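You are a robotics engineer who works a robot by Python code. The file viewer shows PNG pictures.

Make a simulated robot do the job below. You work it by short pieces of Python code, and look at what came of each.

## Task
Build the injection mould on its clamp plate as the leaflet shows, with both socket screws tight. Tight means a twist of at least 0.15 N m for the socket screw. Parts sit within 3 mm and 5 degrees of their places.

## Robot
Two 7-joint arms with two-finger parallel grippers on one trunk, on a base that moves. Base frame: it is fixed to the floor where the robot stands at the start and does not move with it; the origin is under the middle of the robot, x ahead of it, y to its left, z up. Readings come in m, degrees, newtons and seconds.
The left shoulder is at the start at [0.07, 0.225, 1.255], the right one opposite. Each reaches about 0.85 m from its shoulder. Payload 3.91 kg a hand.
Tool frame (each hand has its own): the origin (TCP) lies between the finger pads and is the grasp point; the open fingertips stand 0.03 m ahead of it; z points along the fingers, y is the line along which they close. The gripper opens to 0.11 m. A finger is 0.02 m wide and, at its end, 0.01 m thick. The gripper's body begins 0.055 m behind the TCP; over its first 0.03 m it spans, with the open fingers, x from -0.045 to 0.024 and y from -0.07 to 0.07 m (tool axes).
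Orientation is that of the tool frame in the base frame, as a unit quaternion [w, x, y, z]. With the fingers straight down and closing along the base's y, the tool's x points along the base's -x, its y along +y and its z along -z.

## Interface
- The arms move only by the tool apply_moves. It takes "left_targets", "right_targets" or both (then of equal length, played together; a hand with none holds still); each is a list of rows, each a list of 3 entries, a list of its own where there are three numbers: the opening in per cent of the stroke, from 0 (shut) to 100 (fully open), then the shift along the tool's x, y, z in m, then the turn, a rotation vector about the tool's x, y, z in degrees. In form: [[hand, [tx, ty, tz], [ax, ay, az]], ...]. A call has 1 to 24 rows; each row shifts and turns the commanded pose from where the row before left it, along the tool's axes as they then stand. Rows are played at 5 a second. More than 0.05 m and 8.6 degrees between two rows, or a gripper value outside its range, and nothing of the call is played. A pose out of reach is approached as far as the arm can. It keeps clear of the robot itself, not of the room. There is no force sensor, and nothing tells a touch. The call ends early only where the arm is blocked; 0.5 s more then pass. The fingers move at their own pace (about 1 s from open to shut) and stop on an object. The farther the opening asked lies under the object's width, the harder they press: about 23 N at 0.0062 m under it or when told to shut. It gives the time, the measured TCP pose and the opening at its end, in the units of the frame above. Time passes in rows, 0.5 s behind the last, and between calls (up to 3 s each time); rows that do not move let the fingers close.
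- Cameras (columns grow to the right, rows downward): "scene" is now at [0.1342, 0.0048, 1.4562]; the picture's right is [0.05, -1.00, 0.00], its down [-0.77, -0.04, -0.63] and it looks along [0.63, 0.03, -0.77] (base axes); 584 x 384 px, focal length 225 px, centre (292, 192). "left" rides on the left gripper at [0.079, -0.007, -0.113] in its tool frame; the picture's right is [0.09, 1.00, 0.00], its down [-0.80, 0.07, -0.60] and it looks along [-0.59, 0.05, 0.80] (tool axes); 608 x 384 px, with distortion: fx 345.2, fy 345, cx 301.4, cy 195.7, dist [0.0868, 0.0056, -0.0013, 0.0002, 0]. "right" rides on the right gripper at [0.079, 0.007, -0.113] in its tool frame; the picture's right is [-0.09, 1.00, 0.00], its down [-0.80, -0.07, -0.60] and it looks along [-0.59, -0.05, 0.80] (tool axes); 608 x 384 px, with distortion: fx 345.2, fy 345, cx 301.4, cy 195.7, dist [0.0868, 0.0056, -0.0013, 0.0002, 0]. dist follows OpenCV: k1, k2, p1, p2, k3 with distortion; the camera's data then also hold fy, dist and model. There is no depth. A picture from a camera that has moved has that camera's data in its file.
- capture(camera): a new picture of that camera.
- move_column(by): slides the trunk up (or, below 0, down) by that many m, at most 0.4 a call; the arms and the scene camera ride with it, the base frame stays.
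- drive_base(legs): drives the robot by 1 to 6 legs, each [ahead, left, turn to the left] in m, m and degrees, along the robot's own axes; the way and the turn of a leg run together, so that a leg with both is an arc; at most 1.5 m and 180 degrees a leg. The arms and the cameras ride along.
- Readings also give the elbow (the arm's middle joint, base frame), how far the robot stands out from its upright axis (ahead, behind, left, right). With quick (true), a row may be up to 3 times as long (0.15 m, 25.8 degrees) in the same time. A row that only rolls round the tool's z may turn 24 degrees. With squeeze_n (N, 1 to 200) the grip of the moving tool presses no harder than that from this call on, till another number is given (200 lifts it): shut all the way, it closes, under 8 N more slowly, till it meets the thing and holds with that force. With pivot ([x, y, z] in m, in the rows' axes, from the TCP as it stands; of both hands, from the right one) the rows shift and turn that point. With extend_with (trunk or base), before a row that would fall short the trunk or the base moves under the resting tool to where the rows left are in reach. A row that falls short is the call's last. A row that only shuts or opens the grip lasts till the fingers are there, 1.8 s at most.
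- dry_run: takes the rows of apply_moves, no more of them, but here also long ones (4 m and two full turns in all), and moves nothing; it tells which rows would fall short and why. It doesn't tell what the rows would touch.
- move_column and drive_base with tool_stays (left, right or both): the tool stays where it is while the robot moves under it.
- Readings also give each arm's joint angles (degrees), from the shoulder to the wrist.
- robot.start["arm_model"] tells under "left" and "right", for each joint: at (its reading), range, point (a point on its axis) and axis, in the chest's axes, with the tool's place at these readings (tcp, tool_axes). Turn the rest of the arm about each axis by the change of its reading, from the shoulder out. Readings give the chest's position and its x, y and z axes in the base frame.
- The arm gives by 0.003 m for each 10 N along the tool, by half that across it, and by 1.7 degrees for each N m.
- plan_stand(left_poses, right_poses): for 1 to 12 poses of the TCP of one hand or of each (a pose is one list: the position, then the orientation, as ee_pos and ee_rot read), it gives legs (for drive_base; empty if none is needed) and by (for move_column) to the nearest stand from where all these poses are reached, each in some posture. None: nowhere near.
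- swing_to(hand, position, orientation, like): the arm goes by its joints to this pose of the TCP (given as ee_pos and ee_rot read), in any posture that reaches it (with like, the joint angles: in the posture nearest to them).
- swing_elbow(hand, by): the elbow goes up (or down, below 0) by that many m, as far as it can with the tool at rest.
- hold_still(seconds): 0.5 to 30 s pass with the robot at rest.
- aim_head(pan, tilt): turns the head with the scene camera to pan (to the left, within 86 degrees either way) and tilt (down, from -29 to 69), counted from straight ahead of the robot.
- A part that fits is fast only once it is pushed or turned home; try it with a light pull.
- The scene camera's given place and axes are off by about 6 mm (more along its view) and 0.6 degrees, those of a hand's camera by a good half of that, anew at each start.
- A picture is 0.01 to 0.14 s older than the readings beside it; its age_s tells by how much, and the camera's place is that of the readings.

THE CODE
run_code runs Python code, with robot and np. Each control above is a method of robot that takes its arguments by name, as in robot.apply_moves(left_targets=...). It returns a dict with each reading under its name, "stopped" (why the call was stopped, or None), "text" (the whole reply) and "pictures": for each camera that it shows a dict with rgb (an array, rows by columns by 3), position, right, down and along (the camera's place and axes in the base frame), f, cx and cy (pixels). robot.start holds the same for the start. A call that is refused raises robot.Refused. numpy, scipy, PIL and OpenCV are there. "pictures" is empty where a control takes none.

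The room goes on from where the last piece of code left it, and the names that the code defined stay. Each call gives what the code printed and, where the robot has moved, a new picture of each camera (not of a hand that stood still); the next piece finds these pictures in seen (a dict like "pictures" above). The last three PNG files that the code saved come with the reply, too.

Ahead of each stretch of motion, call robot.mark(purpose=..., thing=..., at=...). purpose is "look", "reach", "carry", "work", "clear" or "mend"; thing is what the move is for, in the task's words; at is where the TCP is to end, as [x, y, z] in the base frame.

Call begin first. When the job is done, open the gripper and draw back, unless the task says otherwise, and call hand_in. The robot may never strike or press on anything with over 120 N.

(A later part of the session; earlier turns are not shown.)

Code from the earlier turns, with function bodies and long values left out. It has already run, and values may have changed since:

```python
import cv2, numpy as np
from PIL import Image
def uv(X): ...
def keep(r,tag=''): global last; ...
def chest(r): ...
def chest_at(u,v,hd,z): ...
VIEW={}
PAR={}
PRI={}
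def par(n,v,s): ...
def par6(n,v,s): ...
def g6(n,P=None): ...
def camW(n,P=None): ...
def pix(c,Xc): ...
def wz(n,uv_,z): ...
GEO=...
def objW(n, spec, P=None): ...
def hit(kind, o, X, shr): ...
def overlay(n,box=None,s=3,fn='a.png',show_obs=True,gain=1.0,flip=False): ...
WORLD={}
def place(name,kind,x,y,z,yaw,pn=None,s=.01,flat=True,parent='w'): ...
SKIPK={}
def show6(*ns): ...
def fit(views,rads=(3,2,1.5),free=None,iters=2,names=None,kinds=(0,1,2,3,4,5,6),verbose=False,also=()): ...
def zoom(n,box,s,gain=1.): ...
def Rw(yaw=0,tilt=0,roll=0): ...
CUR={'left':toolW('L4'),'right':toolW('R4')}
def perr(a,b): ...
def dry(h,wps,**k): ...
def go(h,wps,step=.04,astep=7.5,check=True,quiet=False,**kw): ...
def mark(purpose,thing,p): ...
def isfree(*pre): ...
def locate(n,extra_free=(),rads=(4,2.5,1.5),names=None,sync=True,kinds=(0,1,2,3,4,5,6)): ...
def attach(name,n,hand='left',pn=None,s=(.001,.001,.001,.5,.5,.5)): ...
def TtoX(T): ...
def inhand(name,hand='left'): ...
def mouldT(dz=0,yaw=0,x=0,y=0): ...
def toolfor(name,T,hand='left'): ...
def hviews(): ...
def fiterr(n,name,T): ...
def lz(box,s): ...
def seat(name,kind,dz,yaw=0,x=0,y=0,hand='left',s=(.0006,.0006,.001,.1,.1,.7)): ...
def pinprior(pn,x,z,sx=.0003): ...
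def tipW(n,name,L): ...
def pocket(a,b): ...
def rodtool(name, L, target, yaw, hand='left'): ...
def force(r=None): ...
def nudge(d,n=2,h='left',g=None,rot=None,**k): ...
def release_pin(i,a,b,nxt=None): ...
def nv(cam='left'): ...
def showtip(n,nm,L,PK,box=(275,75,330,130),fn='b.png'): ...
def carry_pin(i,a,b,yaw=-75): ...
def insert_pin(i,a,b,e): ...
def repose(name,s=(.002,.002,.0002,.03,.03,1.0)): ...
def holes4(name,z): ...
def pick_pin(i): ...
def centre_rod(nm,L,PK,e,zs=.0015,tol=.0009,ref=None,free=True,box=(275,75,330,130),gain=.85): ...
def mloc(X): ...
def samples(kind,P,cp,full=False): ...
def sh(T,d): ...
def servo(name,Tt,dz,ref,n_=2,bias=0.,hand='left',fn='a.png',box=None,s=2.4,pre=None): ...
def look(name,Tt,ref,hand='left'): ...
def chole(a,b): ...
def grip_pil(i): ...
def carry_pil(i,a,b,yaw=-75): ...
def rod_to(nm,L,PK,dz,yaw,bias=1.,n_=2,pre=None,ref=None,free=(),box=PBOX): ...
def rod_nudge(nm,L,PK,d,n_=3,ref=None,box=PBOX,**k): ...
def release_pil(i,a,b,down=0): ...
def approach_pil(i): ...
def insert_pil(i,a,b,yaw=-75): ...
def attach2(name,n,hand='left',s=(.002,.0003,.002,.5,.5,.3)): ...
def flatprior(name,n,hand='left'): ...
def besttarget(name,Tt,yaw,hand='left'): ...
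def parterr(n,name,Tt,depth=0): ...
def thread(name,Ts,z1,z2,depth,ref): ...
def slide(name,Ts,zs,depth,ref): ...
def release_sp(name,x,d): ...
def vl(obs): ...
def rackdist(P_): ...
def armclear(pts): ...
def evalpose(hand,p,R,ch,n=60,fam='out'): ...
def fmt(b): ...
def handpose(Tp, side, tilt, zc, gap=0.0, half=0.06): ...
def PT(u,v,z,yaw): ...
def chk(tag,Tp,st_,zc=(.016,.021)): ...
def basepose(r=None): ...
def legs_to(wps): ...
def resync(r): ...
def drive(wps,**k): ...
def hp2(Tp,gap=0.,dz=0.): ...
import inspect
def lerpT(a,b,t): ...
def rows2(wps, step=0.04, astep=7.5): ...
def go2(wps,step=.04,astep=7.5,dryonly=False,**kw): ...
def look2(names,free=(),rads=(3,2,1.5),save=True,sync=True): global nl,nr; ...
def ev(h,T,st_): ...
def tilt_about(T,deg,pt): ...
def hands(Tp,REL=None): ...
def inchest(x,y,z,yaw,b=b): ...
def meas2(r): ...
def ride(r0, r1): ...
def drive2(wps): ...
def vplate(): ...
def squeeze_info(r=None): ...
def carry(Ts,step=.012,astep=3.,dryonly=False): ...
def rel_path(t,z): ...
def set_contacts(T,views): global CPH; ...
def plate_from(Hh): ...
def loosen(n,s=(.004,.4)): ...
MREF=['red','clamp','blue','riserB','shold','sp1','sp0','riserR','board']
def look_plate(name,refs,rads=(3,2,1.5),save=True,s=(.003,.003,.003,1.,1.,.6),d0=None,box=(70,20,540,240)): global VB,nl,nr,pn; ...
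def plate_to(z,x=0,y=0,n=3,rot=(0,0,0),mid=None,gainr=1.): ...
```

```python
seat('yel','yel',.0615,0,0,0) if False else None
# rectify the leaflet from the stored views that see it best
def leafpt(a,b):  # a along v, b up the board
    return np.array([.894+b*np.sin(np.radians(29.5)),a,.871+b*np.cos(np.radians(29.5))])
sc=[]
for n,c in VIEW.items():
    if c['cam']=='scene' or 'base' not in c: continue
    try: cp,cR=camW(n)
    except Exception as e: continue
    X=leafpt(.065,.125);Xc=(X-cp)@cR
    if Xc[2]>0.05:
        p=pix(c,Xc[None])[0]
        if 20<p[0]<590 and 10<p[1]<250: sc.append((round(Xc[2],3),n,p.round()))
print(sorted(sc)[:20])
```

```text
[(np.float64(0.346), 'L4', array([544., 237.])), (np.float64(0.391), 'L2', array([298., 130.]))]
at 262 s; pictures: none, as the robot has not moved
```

```python
print([n for n in VIEW if 'base' not in VIEW[n]])
ims=[]
for n in('L2','L4','R116'):
    c=VIEW[n];cp,cR=camW(n)
    a=np.linspace(.29,-.16,1350);b=np.linspace(.31,0,930);A_,B_=np.meshgrid(a,b)
    X=np.stack([.894+B_*np.sin(np.radians(29.5)),A_,.871+B_*np.cos(np.radians(29.5))],-1).reshape(-1,3)
    p=pix(c,(X-cp)@cR).reshape(930,1350,2).astype(np.float32)
    im=cv2.remap(c['f32'],p[...,0],p[...,1],cv2.INTER_CUBIC);Image.fromarray(np.clip(im,0,255).astype(np.uint8)).save('leaf_%s.png'%n)
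```

```text
[]
at 262 s; pictures: leaf_L2.png, leaf_L4.png, leaf_R116.png
```

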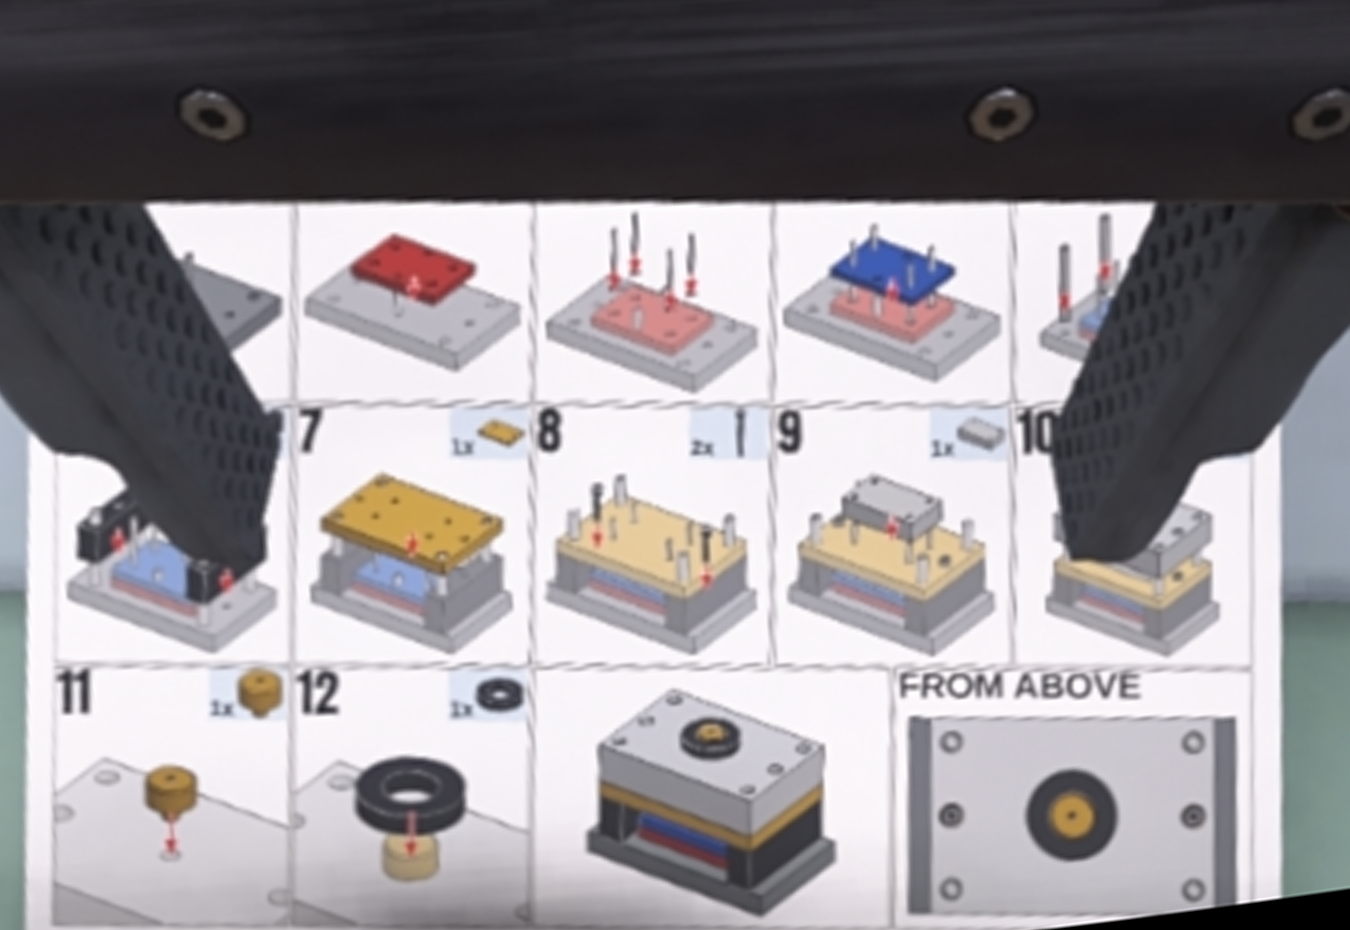

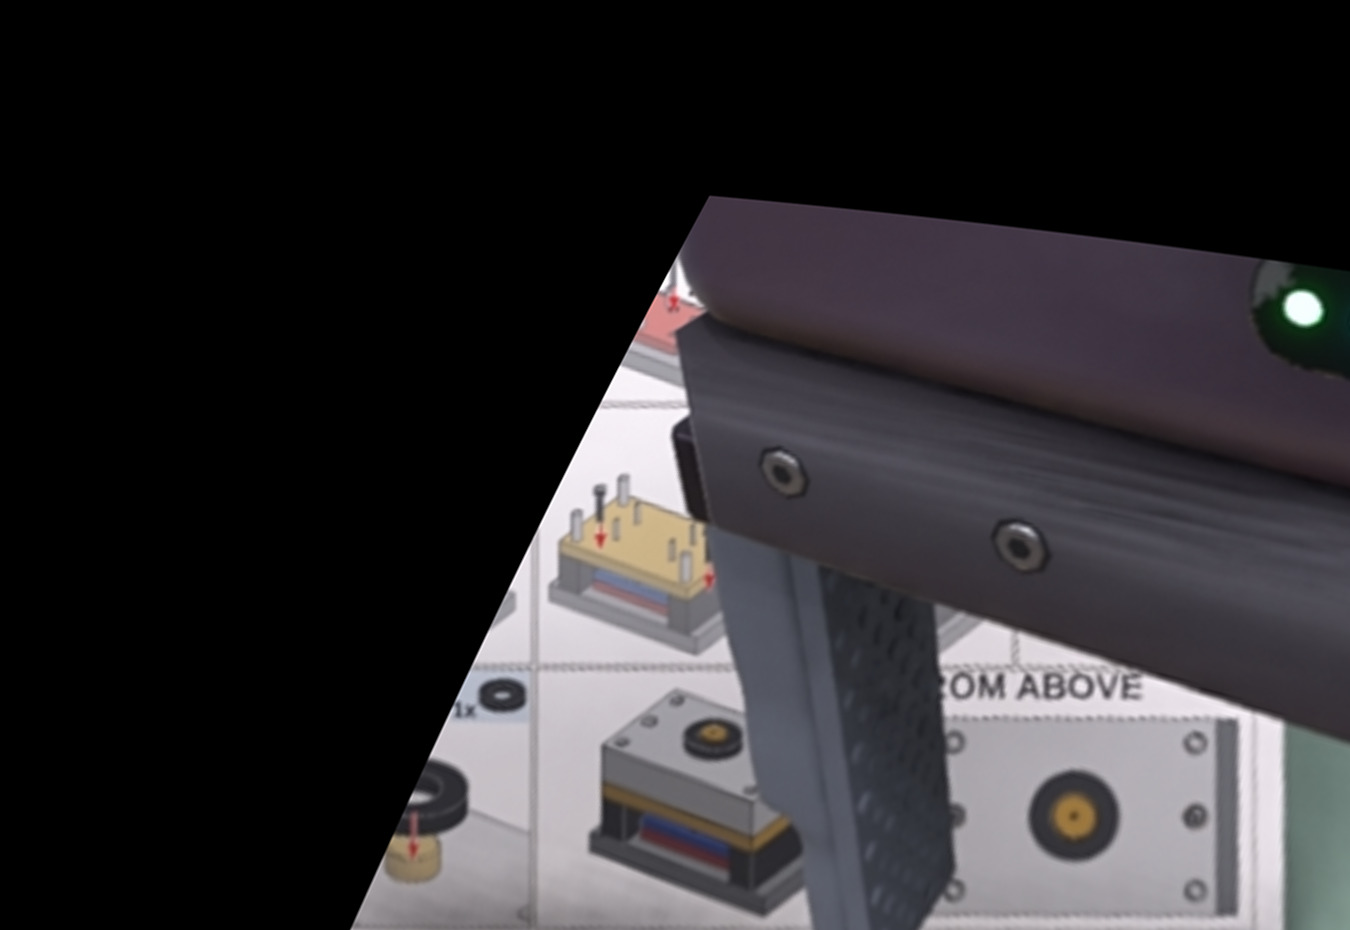

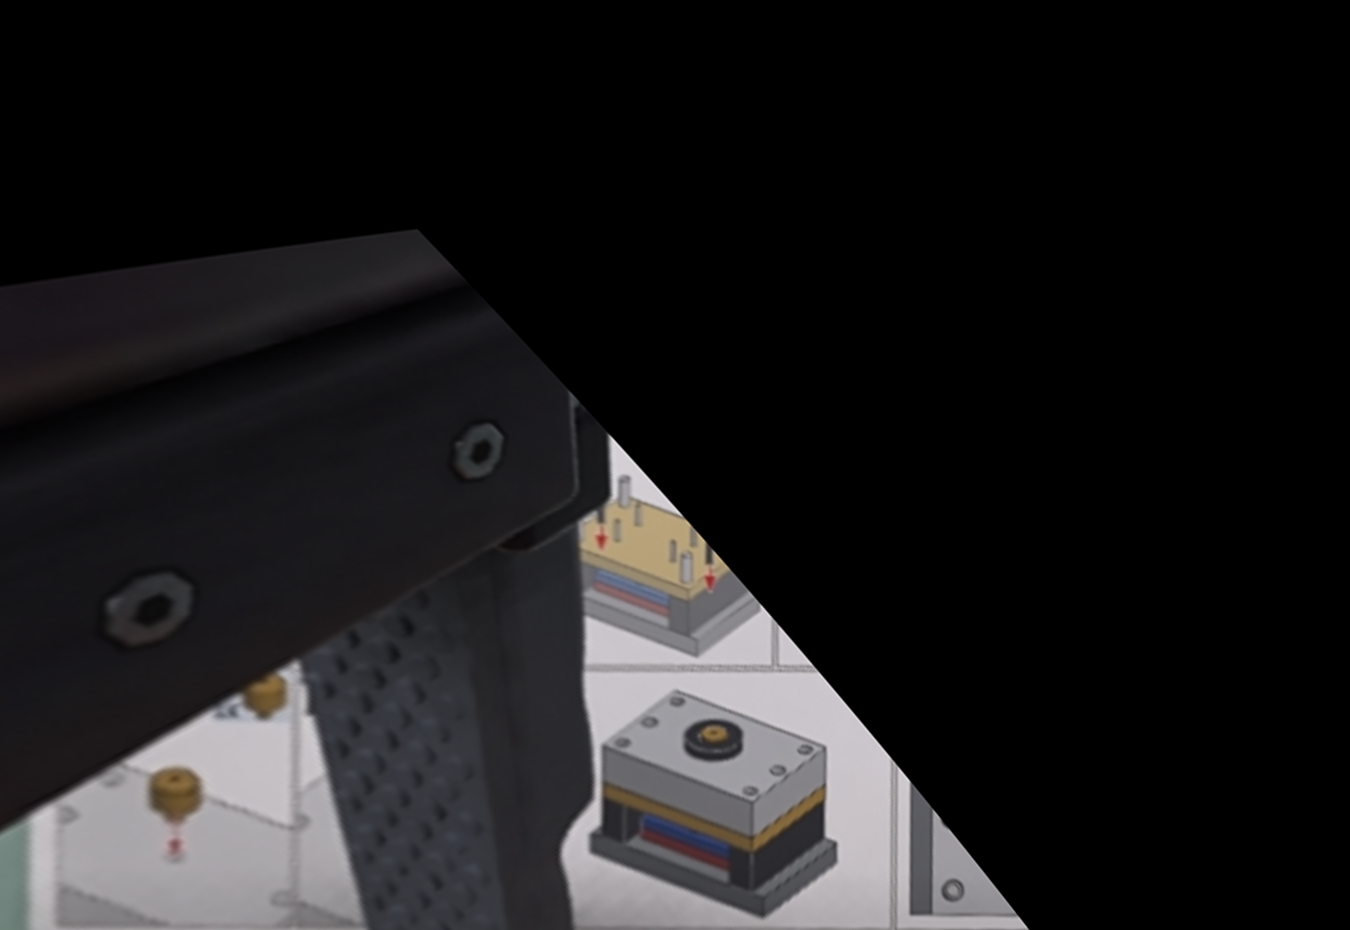

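```python
seat('yel','yel',.0615,0,0,0)
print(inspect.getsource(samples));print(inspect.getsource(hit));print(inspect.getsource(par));print(SKIPK)
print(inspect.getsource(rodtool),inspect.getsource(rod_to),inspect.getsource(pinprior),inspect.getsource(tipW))
```

```text
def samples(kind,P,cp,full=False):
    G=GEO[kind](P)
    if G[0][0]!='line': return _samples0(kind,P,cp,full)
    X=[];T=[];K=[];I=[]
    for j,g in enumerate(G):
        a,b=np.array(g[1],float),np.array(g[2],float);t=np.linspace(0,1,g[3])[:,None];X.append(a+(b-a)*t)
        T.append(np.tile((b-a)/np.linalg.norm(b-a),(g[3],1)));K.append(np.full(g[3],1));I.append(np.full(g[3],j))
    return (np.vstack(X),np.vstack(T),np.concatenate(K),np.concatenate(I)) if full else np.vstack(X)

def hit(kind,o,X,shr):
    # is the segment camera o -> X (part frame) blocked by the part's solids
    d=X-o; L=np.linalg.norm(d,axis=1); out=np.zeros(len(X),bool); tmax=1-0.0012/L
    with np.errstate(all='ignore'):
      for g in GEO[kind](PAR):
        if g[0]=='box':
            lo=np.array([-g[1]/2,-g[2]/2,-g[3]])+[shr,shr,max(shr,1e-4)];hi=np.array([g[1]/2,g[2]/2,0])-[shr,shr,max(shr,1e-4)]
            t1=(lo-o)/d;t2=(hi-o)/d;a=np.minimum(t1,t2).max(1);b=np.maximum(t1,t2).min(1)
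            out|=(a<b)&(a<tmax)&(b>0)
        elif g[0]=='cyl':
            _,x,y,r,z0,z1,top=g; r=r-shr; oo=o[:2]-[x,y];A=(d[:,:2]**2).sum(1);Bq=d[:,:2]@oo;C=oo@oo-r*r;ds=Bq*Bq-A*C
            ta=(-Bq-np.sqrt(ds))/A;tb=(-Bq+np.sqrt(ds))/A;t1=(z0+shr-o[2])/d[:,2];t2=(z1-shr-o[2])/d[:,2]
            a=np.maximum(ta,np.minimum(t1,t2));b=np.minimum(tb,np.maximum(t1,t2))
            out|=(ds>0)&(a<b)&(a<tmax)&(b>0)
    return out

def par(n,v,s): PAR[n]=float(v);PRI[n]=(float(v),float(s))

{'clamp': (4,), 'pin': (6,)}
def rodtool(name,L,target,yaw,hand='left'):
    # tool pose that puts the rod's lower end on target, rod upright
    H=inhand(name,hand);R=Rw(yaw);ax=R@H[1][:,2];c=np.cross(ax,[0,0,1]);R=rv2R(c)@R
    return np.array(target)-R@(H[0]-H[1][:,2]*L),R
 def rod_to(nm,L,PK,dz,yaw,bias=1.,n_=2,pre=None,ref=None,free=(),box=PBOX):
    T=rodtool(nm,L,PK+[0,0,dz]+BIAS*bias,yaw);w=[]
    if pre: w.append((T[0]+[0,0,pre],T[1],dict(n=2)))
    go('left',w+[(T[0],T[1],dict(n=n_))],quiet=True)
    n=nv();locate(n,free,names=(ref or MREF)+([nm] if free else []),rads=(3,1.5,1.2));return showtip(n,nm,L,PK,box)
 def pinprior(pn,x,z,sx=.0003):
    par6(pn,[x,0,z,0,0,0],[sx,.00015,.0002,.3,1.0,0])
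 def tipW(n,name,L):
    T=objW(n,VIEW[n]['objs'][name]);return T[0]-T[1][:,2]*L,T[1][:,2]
at 262 s; pictures: none, as the robot has not moved
```

```python
sc=[]
for n,c in VIEW.items():
    if c['cam']=='scene': continue
    cp,cR=camW(n);X=np.array([.6188,-.1295,.945]);Xc=(X-cp)@cR
    if Xc[2]>0.05:
        p=pix(c,Xc[None])[0]
        if 20<p[0]<590 and 10<p[1]<240: sc.append((round(float(Xc[2]),3),n,p.round().tolist()))
sc=sorted(sc);print(sc[:14])
ims=[]
for d,n,p in sc[:4]:
    x0=int(np.clip(p[0]-80,0,448));y0=int(np.clip(p[1]-50,0,280));ims.append(zoom(n,(x0,y0,x0+160,y0+100),4,1.6))
Image.fromarray(np.vstack([np.hstack(ims[:2]),np.hstack(ims[2:])])).save('a.png')
```

```text
[(0.129, 'L93', [517.0, 199.0]), (0.131, 'L92', [517.0, 201.0]), (0.159, 'L91', [473.0, 144.0]), (0.455, 'R3', [528.0, 121.0])]
at 262 s; pictures: a.png
```

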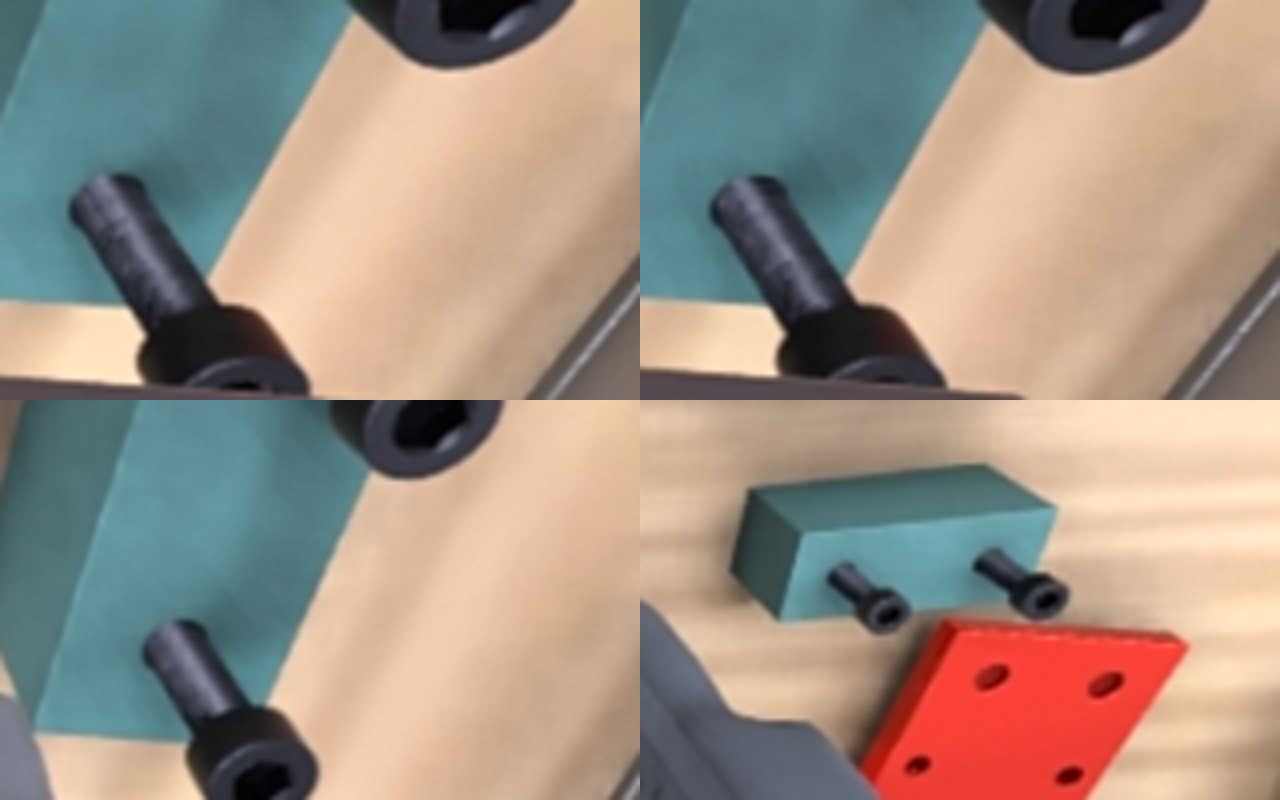

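```python
par('wR',.0065,.001);par('wH',.008,.001);par('wr',.0038,.0005);par('wL',.07,.01)
GEO['screw']=lambda P:[('cyl',0,0,P['wR'],-P['wH'],0,3),('cyl',0,0,P['wr'],-P['wH']-P['wL']+.001,-P['wH'],0)]
for n,pts in(('L91',[(473-80+255/4,144-50+(770-400)/4)]),('R3',[(448+(885-640)/4,71+(612-400)/4),(448+(1045-640)/4,71+(598-400)/4)])):
    for p in pts: print(n,wz(n,p,.95))
show6('shold0')
```

```text
L91 [ 0.6167 -0.1495  0.95  ]
R3 [ 0.6172 -0.1534  0.95  ]
R3 [ 0.6179 -0.1078  0.95  ]
shold0 [ 618.83 -129.48  915.58    0.     -0.     89.29] +- [0. 0. 0. 0. 0. 0.]
at 262 s; pictures: none, as the robot has not moved
```

```python
place('scr0','screw',.6191,-.107,.948,0,s=.003,flat=False);place('scr1','screw',.6185,-.152,.948,0,s=.003,flat=False)
for k in('scr00','scr10'):
    PRI[k+'.5']=(0,0);PRI[k+'.3']=(0,.7);PRI[k+'.4']=(0,.7)
vs=['L91','L92','L93','R3']
for n in vs:
    for k in('scr0','scr1','shold'): VIEW[n]['objs'][k]=WORLD[k]
fit(vs,(8,5,3,2,1.5),isfree('scr00','scr10','wR','wH','wr'),names=['scr0','scr1'])
show6('scr00','scr10');print({k:round(PAR[k]*1e3,2) for k in('wR','wH','wr')})
Image.fromarray(np.vstack([np.hstack([overlay('L91',(400,30,600,230),3,None,gain=1.6),overlay('L93',(408,30,608,230),3,None,gain=1.6)]),overlay('R3',(448,70,608,150),7.5,None,gain=1.6)])).save('a.png')
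```

```text
n 2543 med 0.234 step 0.002
scr00 [ 619.18 -107.07  948.53    0.1     0.09    0.  ] +- [0.08 0.05 0.11 0.22 0.33 0.  ]
scr10 [ 618.65 -152.02  948.59    0.04    0.      0.  ] +- [0.08 0.08 0.15 0.36 0.33 0.  ]
{'wR': np.float64(6.36), 'wH': np.float64(7.75), 'wr': np.float64(3.93)}
at 262 s; pictures: a.png
```

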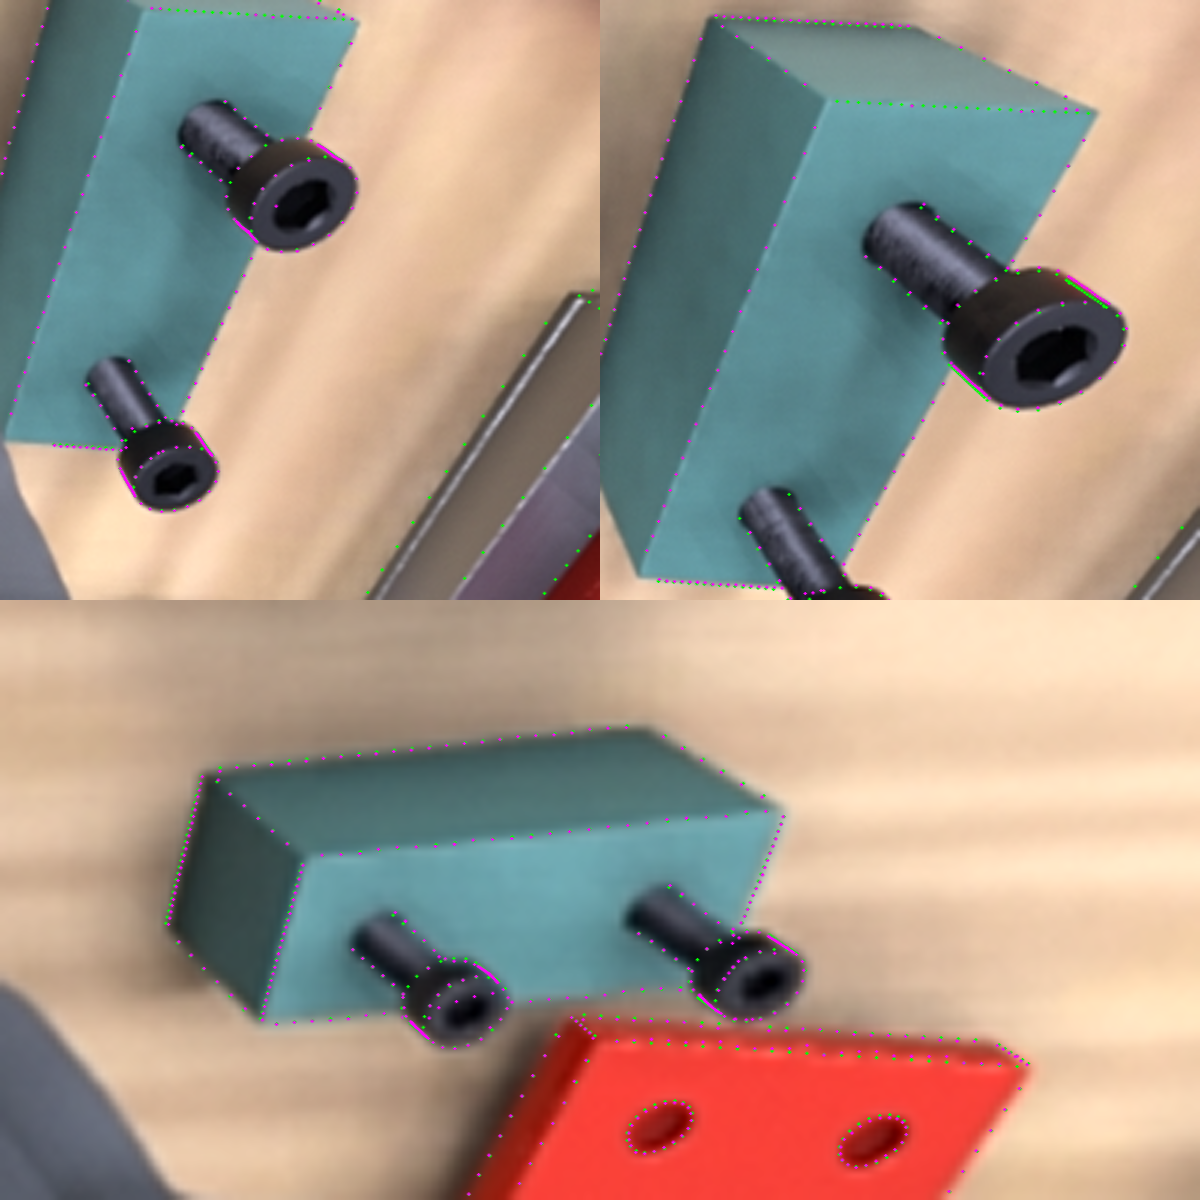

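```python
ch=chest(last);cu=uv(ch[0])[0];stn=(cu[0],cu[1],basepose()[2],cu[2]);print(stn)
def ev(h,T,st_,n=80):
    b=evalpose(h,*T,chest_at(*st_),n);return 'none' if b is None else 'm%d c%.2f q%s elb%s'%(b[0],b[2],np.round(b[1]).astype(int).tolist(),b[3].round(2))
for p,y,t in(((.52,-.36,1.08),10,35),((.56,-.36,1.08),0,16),((.5,-.40,1.1),0,16),((.55,-.33,1.1),0,30)):
    print('R',p,y,t,ev('right',(np.array(p),Rw(y,t)),stn))
for p in((.619,-.107,.972),(.6187,-.152,.972),(.619,-.107,1.07),(.7877,-.176,1.06),(.7877,-.176,.985),(.7877,-.324,1.06),(.7877,-.324,.985)):
    for y in(-90,0): print('L',p,y,ev('left',(np.array(p),Rw(y,0)),stn))
```

```text
(np.float64(0.18592599220508763), np.float64(-0.15118907176960145), np.float64(-26.200000000000003), np.float64(1.3489))
R (0.52, -0.36, 1.08) 10 35 m11 c0.19 q[65, 44, -75, 133, -73, -40, 128] elb[ 0.25 -0.65  1.26]
R (0.56, -0.36, 1.08) 0 16 m10 c0.12 q[121, 16, -125, 117, -49, 1, 161] elb[ 0.35 -0.56  1.49]
R (0.5, -0.4, 1.1) 0 16 m12 c0.15 q[106, 38, -105, 128, -71, -8, 153] elb[ 0.29 -0.64  1.41]
R (0.55, -0.33, 1.1) 0 30 m10 c0.18 q[24, 17, -61, 127, 53, -104, -12] elb[ 0.23 -0.51  1.09]
L (0.619, -0.107, 0.972) -90 m18 c0.33 q[102, 53, -129, 119, -61, -7, 88] elb[0.62 0.14 1.38]
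L (0.619, -0.107, 0.972) 0 m1 c0.33 q[62, 59, -80, 116, -83, -19, 171] elb[0.59 0.17 1.27]
L (0.6187, -0.152, 0.972) -90 m14 c0.29 q[88, 48, -111, 114, -70, -10, 90] elb[0.63 0.12 1.34]
L (0.6187, -0.152, 0.972) 0 m1 c0.29 q[111, 35, -142, 116, -48, 0, -171] elb[0.63 0.06 1.43]
L (0.619, -0.107, 1.07) -90 m7 c0.33 q[111, 59, -117, 126, -76, 3, 92] elb[0.6  0.17 1.4 ]
L (0.619, -0.107, 1.07) 0 none
L (0.7877, -0.176, 1.06) -90 m18 c0.26 q[109, 34, -128, 82, -66, 20, 74] elb[0.63 0.05 1.42]
L (0.7877, -0.176, 1.06) 0 m9 c0.26 q[108, 34, -126, 82, -67, 18, 163] elb[0.64 0.05 1.42]
L (0.7877, -0.176, 0.985) -90 m21 c0.26 q[97, 33, -123, 77, -63, 13, 71] elb[0.64 0.04 1.37]
L (0.7877, -0.176, 0.985) 0 m12 c0.26 q[96, 34, -121, 76, -64, 11, 160] elb[0.64 0.04 1.37]
L (0.7877, -0.324, 1.06) -90 m17 c0.11 q[102, 6, -128, 54, -66, 31, 77] elb[ 0.62 -0.1   1.4 ]
L (0.7877, -0.324, 1.06) 0 m4 c0.11 q[103, 6, -129, 55, -65, 32, 168] elb[ 0.62 -0.1   1.4 ]
L (0.7877, -0.324, 0.985) -90 m15 c0.11 q[89, 5, -119, 43, -69, 20, 69] elb[ 0.62 -0.11  1.34]
L (0.7877, -0.324, 0.985) 0 m10 c0.11 q[86, 5, -109, 40, -74, 12, 153] elb[ 0.62 -0.1   1.32]
at 262 s; pictures: none, as the robot has not moved
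```

```python
mark('clear','support plate',[0.864,-0.25,1.04])
# shift believed commanded poses by the common offset so that they match the world again
off=np.array([.0068,.0047,0])
for h in('left','right'): CUR[h]=sh(CUR[h],off)
L1=sh(CUR['left'],[.016,0,.001]);R1=sh(CUR['right'],[-.018,0,0])
L2=(L1[0]+[0,.004,.04],L1[1]);R2=(R1[0]+[-.025,-.004,.045],R1[1])
L3=(np.array([.858,-.235,1.04]),L1[1]);R3=(np.array([.60,-.32,1.07]),Rw(0,18))
R4=(np.array([.55,-.36,1.08]),Rw(0,20));L4=(np.array([.83,-.20,1.05]),Rw(-170,0))
print(L1[0],R1[0])
w=[dict(left=L1,right=R1,n=3),dict(left=L2,right=R2,n=2),dict(left=L3,right=R3,n=3),dict(left=L4,right=R4,n=2,g={'left':28,'right':45})]
go2(w,dryonly=True)
r=go2(w)
```

```text
[ 0.8641 -0.2498  0.9643] [ 0.7048 -0.2485  0.9651]
11 every row is in reach
t 266.1 stopped None
 left [ 0.8264 -0.2018  1.0483] grip 0.0307 q [103, 28, -122, 66, -69, 21, -14] elb [0.64 0.01 1.4 ] read-exp [-3.58 -1.82 -1.7 ] [-0.45 -0.06  0.26]
 right [ 0.5532 -0.3669  1.0782] grip 0.0492 q [96, 29, -99, 119, -72, -17, 152] elb [ 0.33 -0.62  1.37] read-exp [ 3.24 -6.87 -1.8 ] [ 0.1  -0.18  0.09] chest [ 0.186 -0.151  1.347]
at 266 s; pictures: scene, right, left
```

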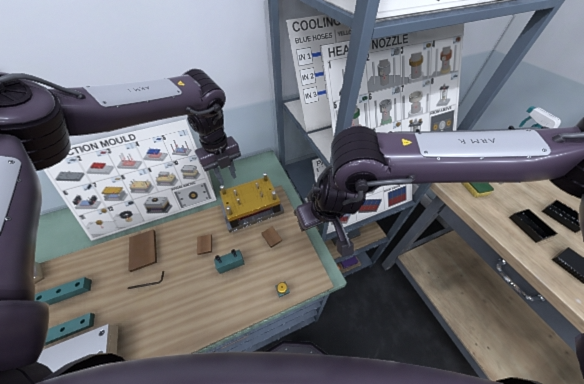

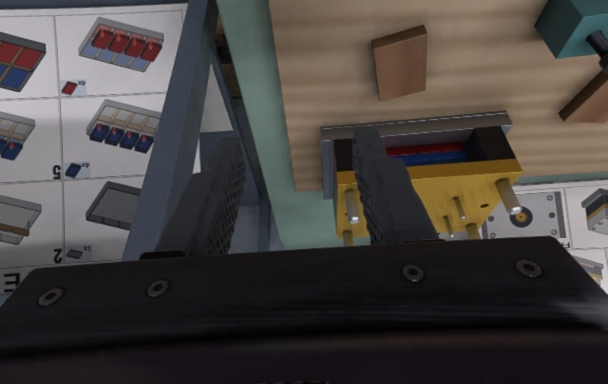

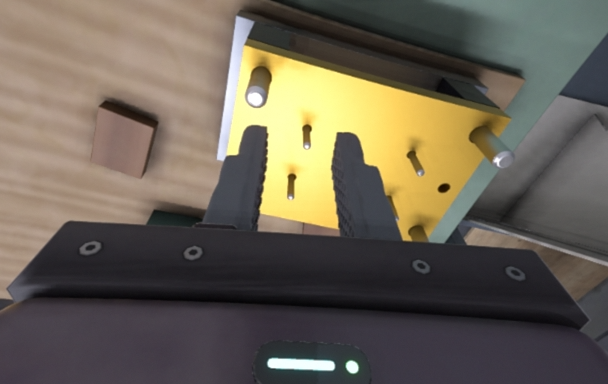

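```python
resync(last)
MREF=['yel','clamp','riserB','board','shold','sp1','sp0','riserR']
n=nv();loosen(n,(.002,.2));locate(n,('yelM',),names=MREF+['pil0','pil1','pil2','pil3'],rads=(4,2.5,1.5))
S1=np.array(g6('scr10')[:3]);S0=np.array(g6('scr00')[:3])
GZ=.030-.0068   # TCP above the head's top: fingertips 6.8 mm down the 7.8 mm head
mark('reach','socket screw',S1+[0,0,GZ])
r=go('left',[(np.array([.70,-.16,1.035]),Rw(-122),{}),(S1+[0,0,GZ+.025],Rw(-90),{})],step=.035,astep=8)
n=nv();loosen(n,(.002,.2));locate(n,names=MREF+['scr0','scr1'],rads=(6,4,2.5,1.5));overlay(n,(100,0,520,250),2.5,gain=1.4);print(perr(CUR['left'],(S1+[0,0,GZ],Rw(-90))))
```

```text
n 501 med 0.168 step 0.022
vL149 [ 1.51 -0.72  0.66 -0.06  0.32  0.02] +- [0.14 0.13 0.15 0.05 0.05 0.03]
yelM [-0.13  0.76 60.84  0.08 -0.05 -0.05] +- [0.11 0.12 0.27 0.09 0.09 0.07]
 vision-expected [ 1.41 -0.28  1.08] [0.03 0.41 0.01]
t 268.6 stopped None
 left [ 0.6139 -0.1518  0.9929] grip 0.0307 q [93, 48, -112, 118, -72, -8, 94] elb [0.62 0.12 1.35] read-exp [-4.79  0.22 -3.89] [ 0.19 -0.48 -0.01] chest [ 0.185 -0.152  1.346]
n 379 med 0.287 step 0.028
vL150 [-0.31  0.08 -0.11 -0.18 -0.04 -0.02] +- [0.07 0.09 0.19 0.07 0.06 0.03]
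 vision-expected [-4.66 -0.1  -3.85] [ 0.12 -0.48  0.06]
(array([-4.66, -0.1 , 21.15]), array([ 0.12, -0.48,  0.06]))
at 269 s; pictures: scene, left, a.png
```

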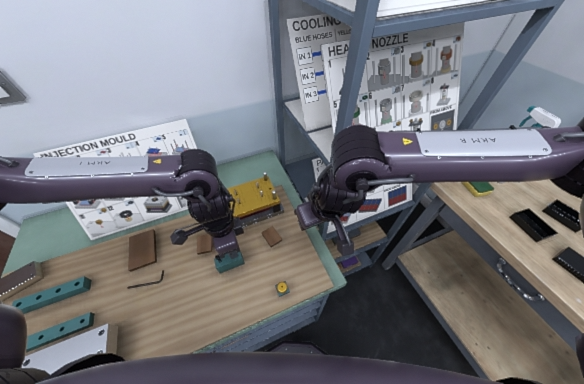

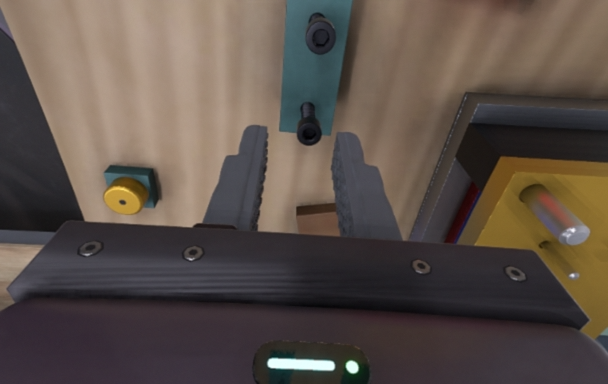

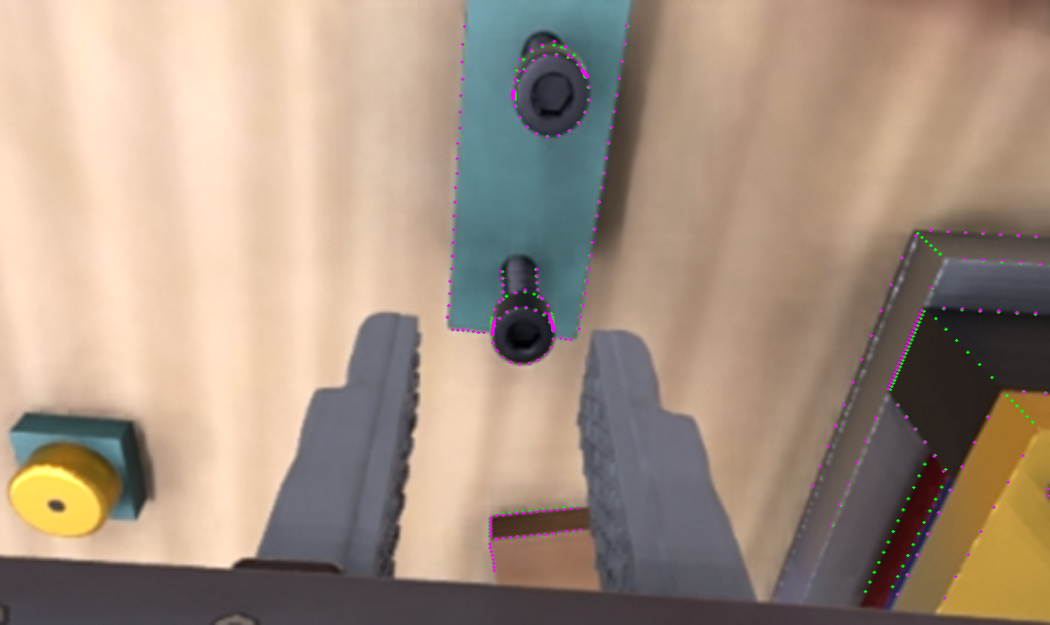

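```python
r=go('left',[(S1+[0,0,GZ+.010],Rw(-90),dict(n=2)),(S1+[0,0,GZ],Rw(-90),dict(n=2,g=22))])
n=nv();loosen(n,(.002,.2));locate(n,names=MREF+['scr0','scr1'],rads=(4,2.5,1.5));overlay(n,(100,0,520,250),2.5,gain=1.4);print(perr(CUR['left'],(S1+[0,0,GZ],Rw(-90))))
```

```text
t 269.8 stopped None
 left [ 0.6221 -0.1515  0.9708] grip 0.0237 q [90, 48, -113, 114, -69, -9, 90] elb [0.63 0.12 1.34] read-exp [ 3.42  0.57 -0.99] [-0.09  0.24 -0.1 ] chest [ 0.185 -0.152  1.346]
n 336 med 0.286 step 0.039
vL151 [ 0.09  0.18  0.66 -0.01 -0.03  0.13] +- [0.05 0.09 0.18 0.07 0.07 0.04]
 vision-expected [3.07 0.89 0.12] [-0.08  0.27  0.05]
(array([3.07, 0.89, 0.12]), array([-0.08,  0.27,  0.05]))
at 270 s; pictures: scene, left, a.png
```

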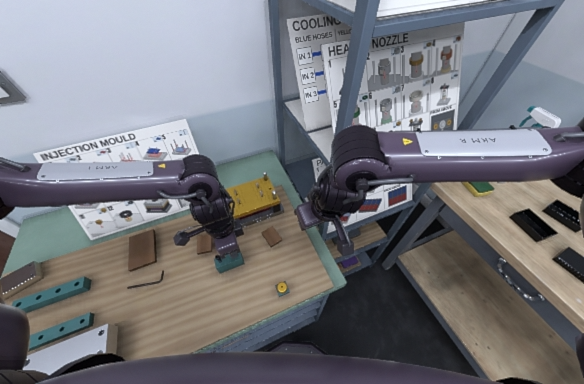

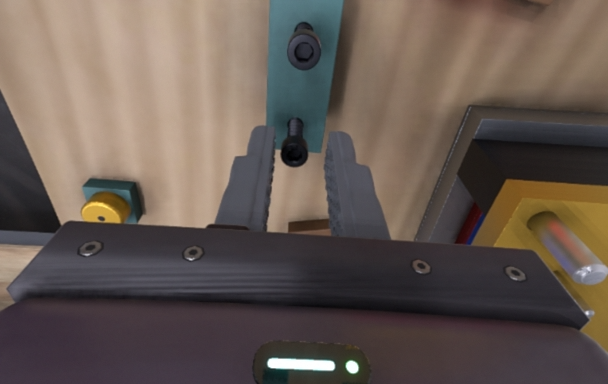

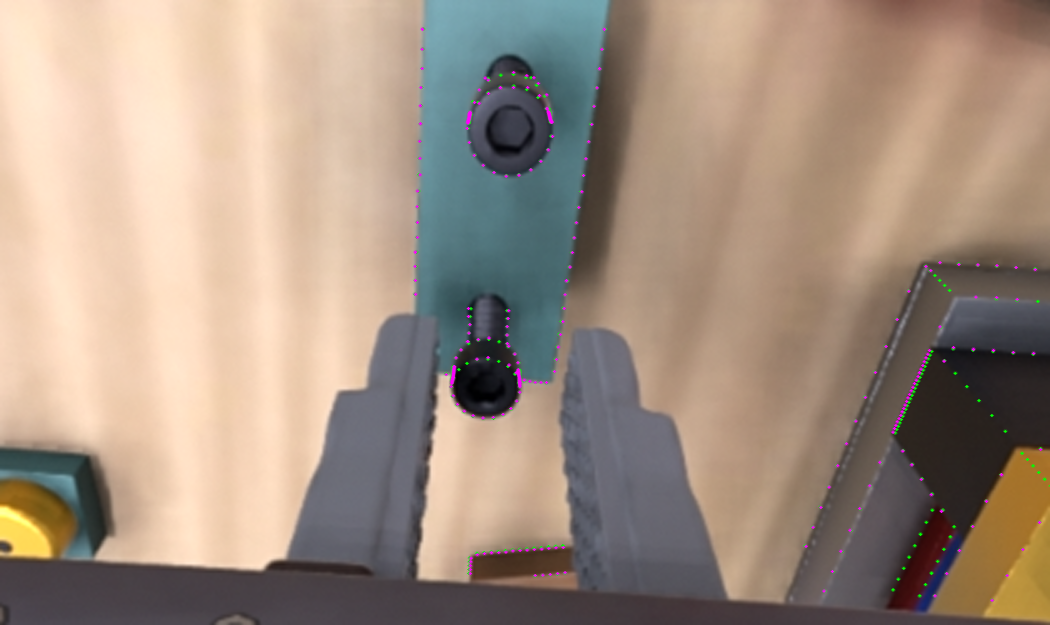

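```python
r=go('left',[(S1+[0,0,GZ],Rw(-90),dict(n=2,g=17))],quiet=True)
n=nv();loosen(n,(.002,.2));locate(n,names=MREF+['scr0','scr1'],rads=(4,2.5,1.5));e=perr(CUR['left'],(S1+[0,0,GZ],Rw(-90)));print(e)
if np.abs(e[0]).max()<1.0:
    r=nudge([0,0,0],1,g=0,squeeze_n=200)
    n=nv();loosen(n,(.002,.2));locate(n,names=MREF+['scr0'],rads=(4,2.5,1.5))
overlay(n,(100,0,520,250),2.5,gain=1.4);
```

```text
n 319 med 0.278 step 0.061
vL152 [ 0.76 -0.51  0.32 -0.03 -0.14  0.02] +- [0.05 0.08 0.18 0.08 0.07 0.04]
 vision-expected [ 0.   -1.39 -0.54] [ 0.14 -0.26  0.02]
(array([ 0.  , -1.39, -0.54]), array([ 0.14, -0.26,  0.02]))
at 271 s; pictures: scene, left, a.png
```

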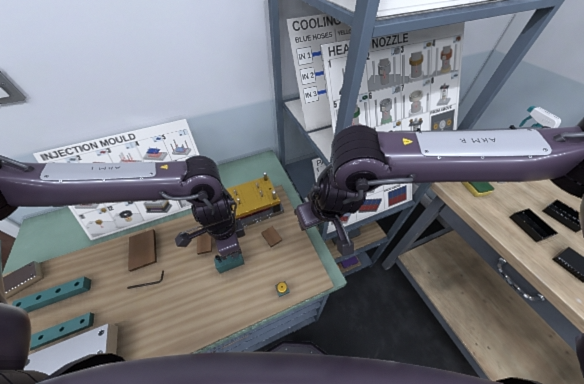

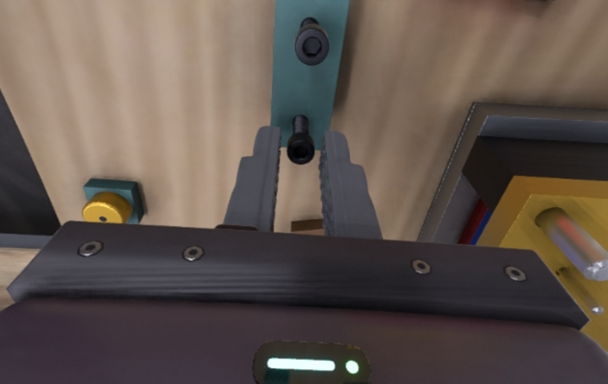

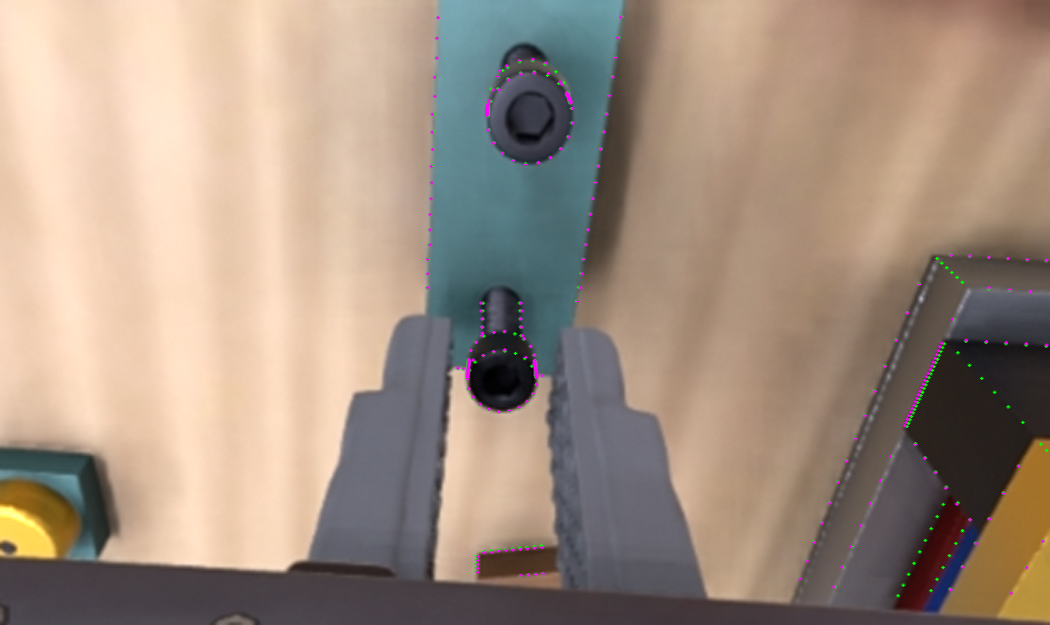

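```python
r=go('left',[(CUR['left'][0]+[0,.0011,.0004],Rw(-90),dict(n=1)),(CUR['left'][0]+[0,.0011,.0004],Rw(-90),dict(n=1,g=0))],squeeze_n=200)
n=nv();loosen(n,(.002,.2));locate(n,names=MREF+['scr0'],rads=(4,2.5,1.5));print(perr(CUR['left'],(S1+[0,0,GZ],Rw(-90))))
attach('scr1',n);H_=inhand('scr1');print(H_[0]);pinprior('scr1H',g6('scr1H')[0],g6('scr1H')[2]);show6('scr1H')
overlay(n,(100,0,520,250),2.5,gain=1.4);
```

```text
t 271.4 stopped None
 left [ 0.6188 -0.1519  0.9708] grip 0.0124 q [90, 48, -112, 115, -69, -9, 91] elb [0.63 0.12 1.34] read-exp [ 0.14  0.42 -0.85] [-0.32 -0.02  0.06] chest [ 0.185 -0.152  1.346]
n 248 med 0.313 step 0.04
vL153 [ 0.02  0.22  0.55 -0.1  -0.09  0.02] +- [0.06 0.09 0.21 0.09 0.08 0.04]
 vision-expected [-0.47  0.35 -0.34] [-0.38 -0.07  0.06]
(array([-0.46,  0.06, -0.48]), array([-0.38, -0.07,  0.06]))
[0.0001 0.0004 0.0227]
scr1H [ -0.09   0.   -22.72   0.     0.     0.  ] +- [0. 0. 0. 0. 0. 0.]
at 271 s; pictures: scene, left, a.png
```

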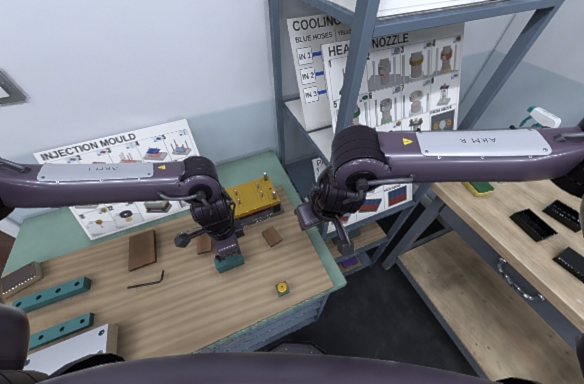

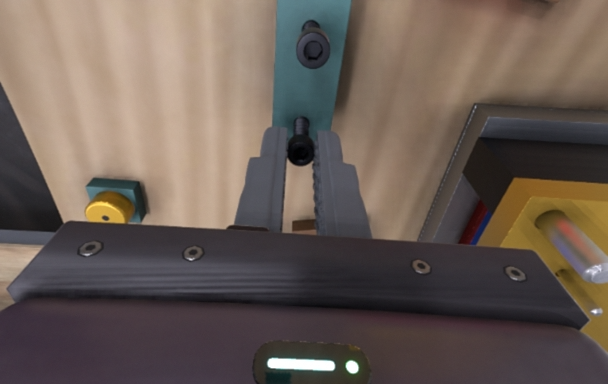

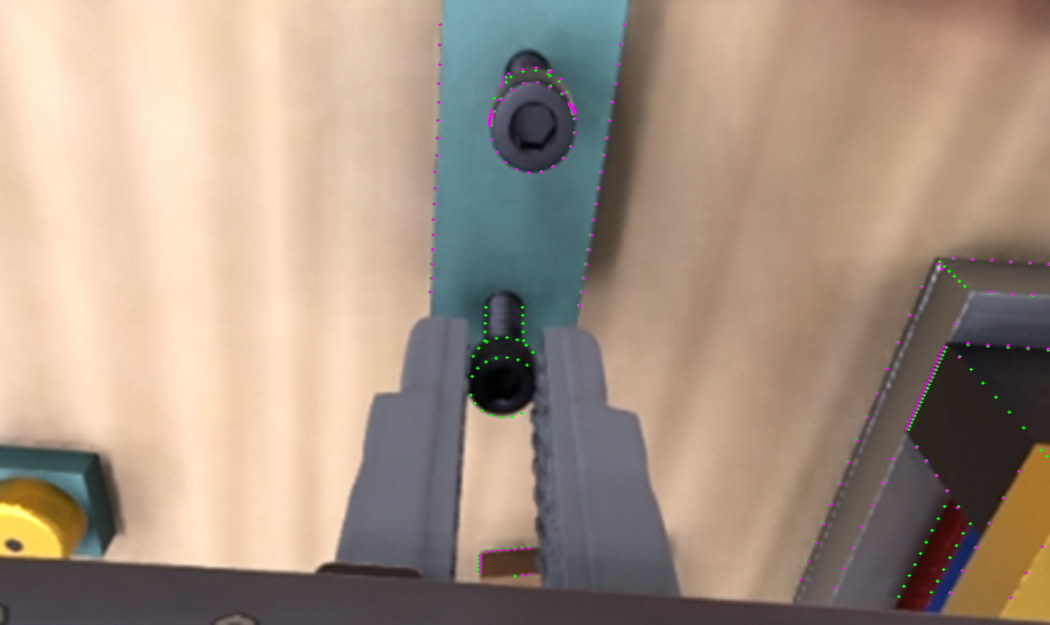

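```python
HF=mouldT(.0613,0,-.074,.0004)[0];HN=mouldT(.0613,0,.074,.0004)[0];print(HF,HN)
mark('carry','socket screw',HF+[0,0,.035])
p=CUR['left'][0].copy();R0=CUR['left'][1]
r=go('left',[(p+[0,0,.015],R0,dict(n=2)),(p+[0,0,.052],R0,dict(n=3)),(p+[.02,-.02,.10],Rw(-80),dict(n=2)),(np.array([.70,-.235,1.10]),Rw(-55),{}),(np.array([.775,-.312,1.10]),Rw(-25),{}),(HF+[0,0,.125],Rw(-20),dict(n=2))],step=.03)
n=nv();loosen(n,(.002,.2));locate(n,names=MREF+['pil0','pil1','pil2','pil3'],rads=(6,4,2.5,1.5));overlay(n,(150,0,480,250),3,gain=1.4);
```

```text
[ 0.7868 -0.3243  0.9539] [ 0.7878 -0.1763  0.9539]
t 276.0 stopped None
 left [ 0.7869 -0.3253  1.0769] grip 0.0123 q [101, 8, -119, 52, -74, 25, 141] elb [ 0.62 -0.09  1.4 ] read-exp [ 0.12 -1.06 -2.  ] [ 0.27  0.31 -0.34] chest [ 0.184 -0.153  1.349]
n 210 med 0.268 step 0.01
vL154 [-0.49 -0.28  0.22 -0.06  0.2  -0.02] +- [0.2  0.15 0.18 0.06 0.1  0.04]
 vision-expected [ 1.19 -0.89 -2.36] [ 0.2   0.46 -0.38]
at 276 s; pictures: scene, left, a.png
```

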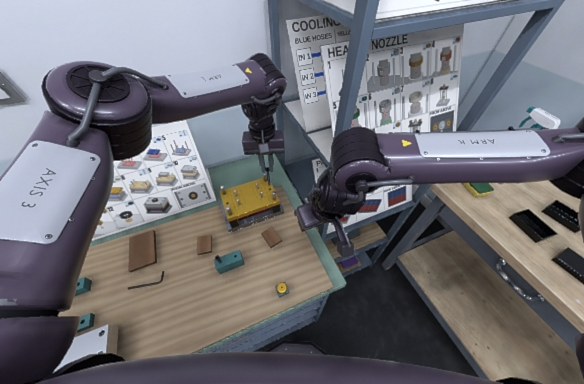

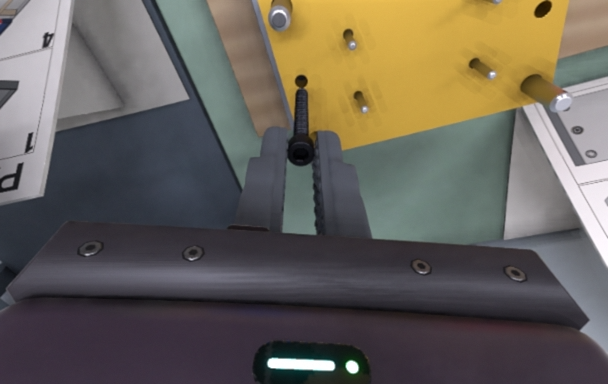

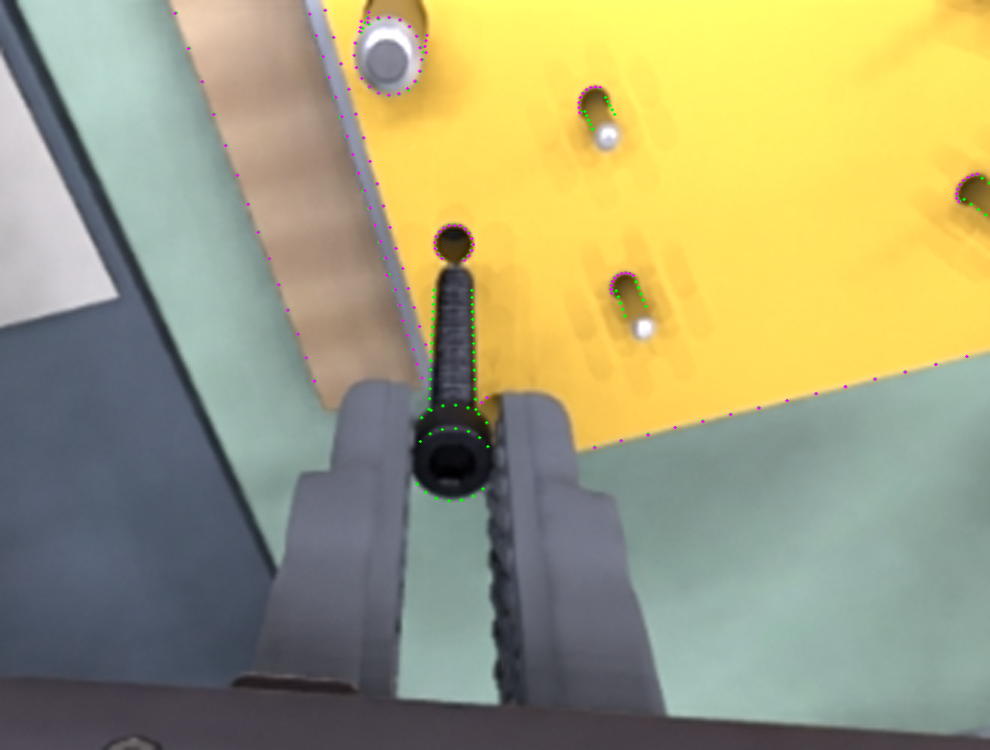

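```python
nL=n;nr=nv('right');ns=nv('scene')
loosen(nr,(.002,.2));locate(nr,names=MREF,rads=(6,4,2.5,1.5))
Tw=objW(nL,VIEW[nL]['objs']['scr1'])
par6('tmp',TtoX((Tw[0],np.eye(3))),[0]*6)
for k in(nr,ns): VIEW[k]['objs']['scr1']=('screw','tmp','w')
loosen(ns,(.002,.2));fit([ns],(3,2,1.5),isfree('v'+ns),names=MREF+['cav','hold','Hold']);show6('v'+ns)
Image.fromarray(np.hstack([overlay(nr,(280,100,430,260),5,None,gain=1.6),overlay(ns,(225,140,305,220),10,None,gain=1.4)])).save('a.png')
Image.fromarray(zoom(nL,(280,65,325,115),16,1.3)).save('b.png')
```

```text
n 673 med 0.246 step 0.013
vR155 [-0.34  0.03 -1.09  0.07  0.05  0.08] +- [0.23 0.24 0.22 0.05 0.05 0.04]
 vision-expected [-0.8  -0.49 -1.51] [0.18 0.21 0.12]
n 1280 med 0.075 step 0.004
vS156 [ 0.78  0.19  0.91 -0.01  0.06 -0.04] +- [1.25 1.22 0.9  0.08 0.1  0.06]
at 276 s; pictures: a.png, b.png
```

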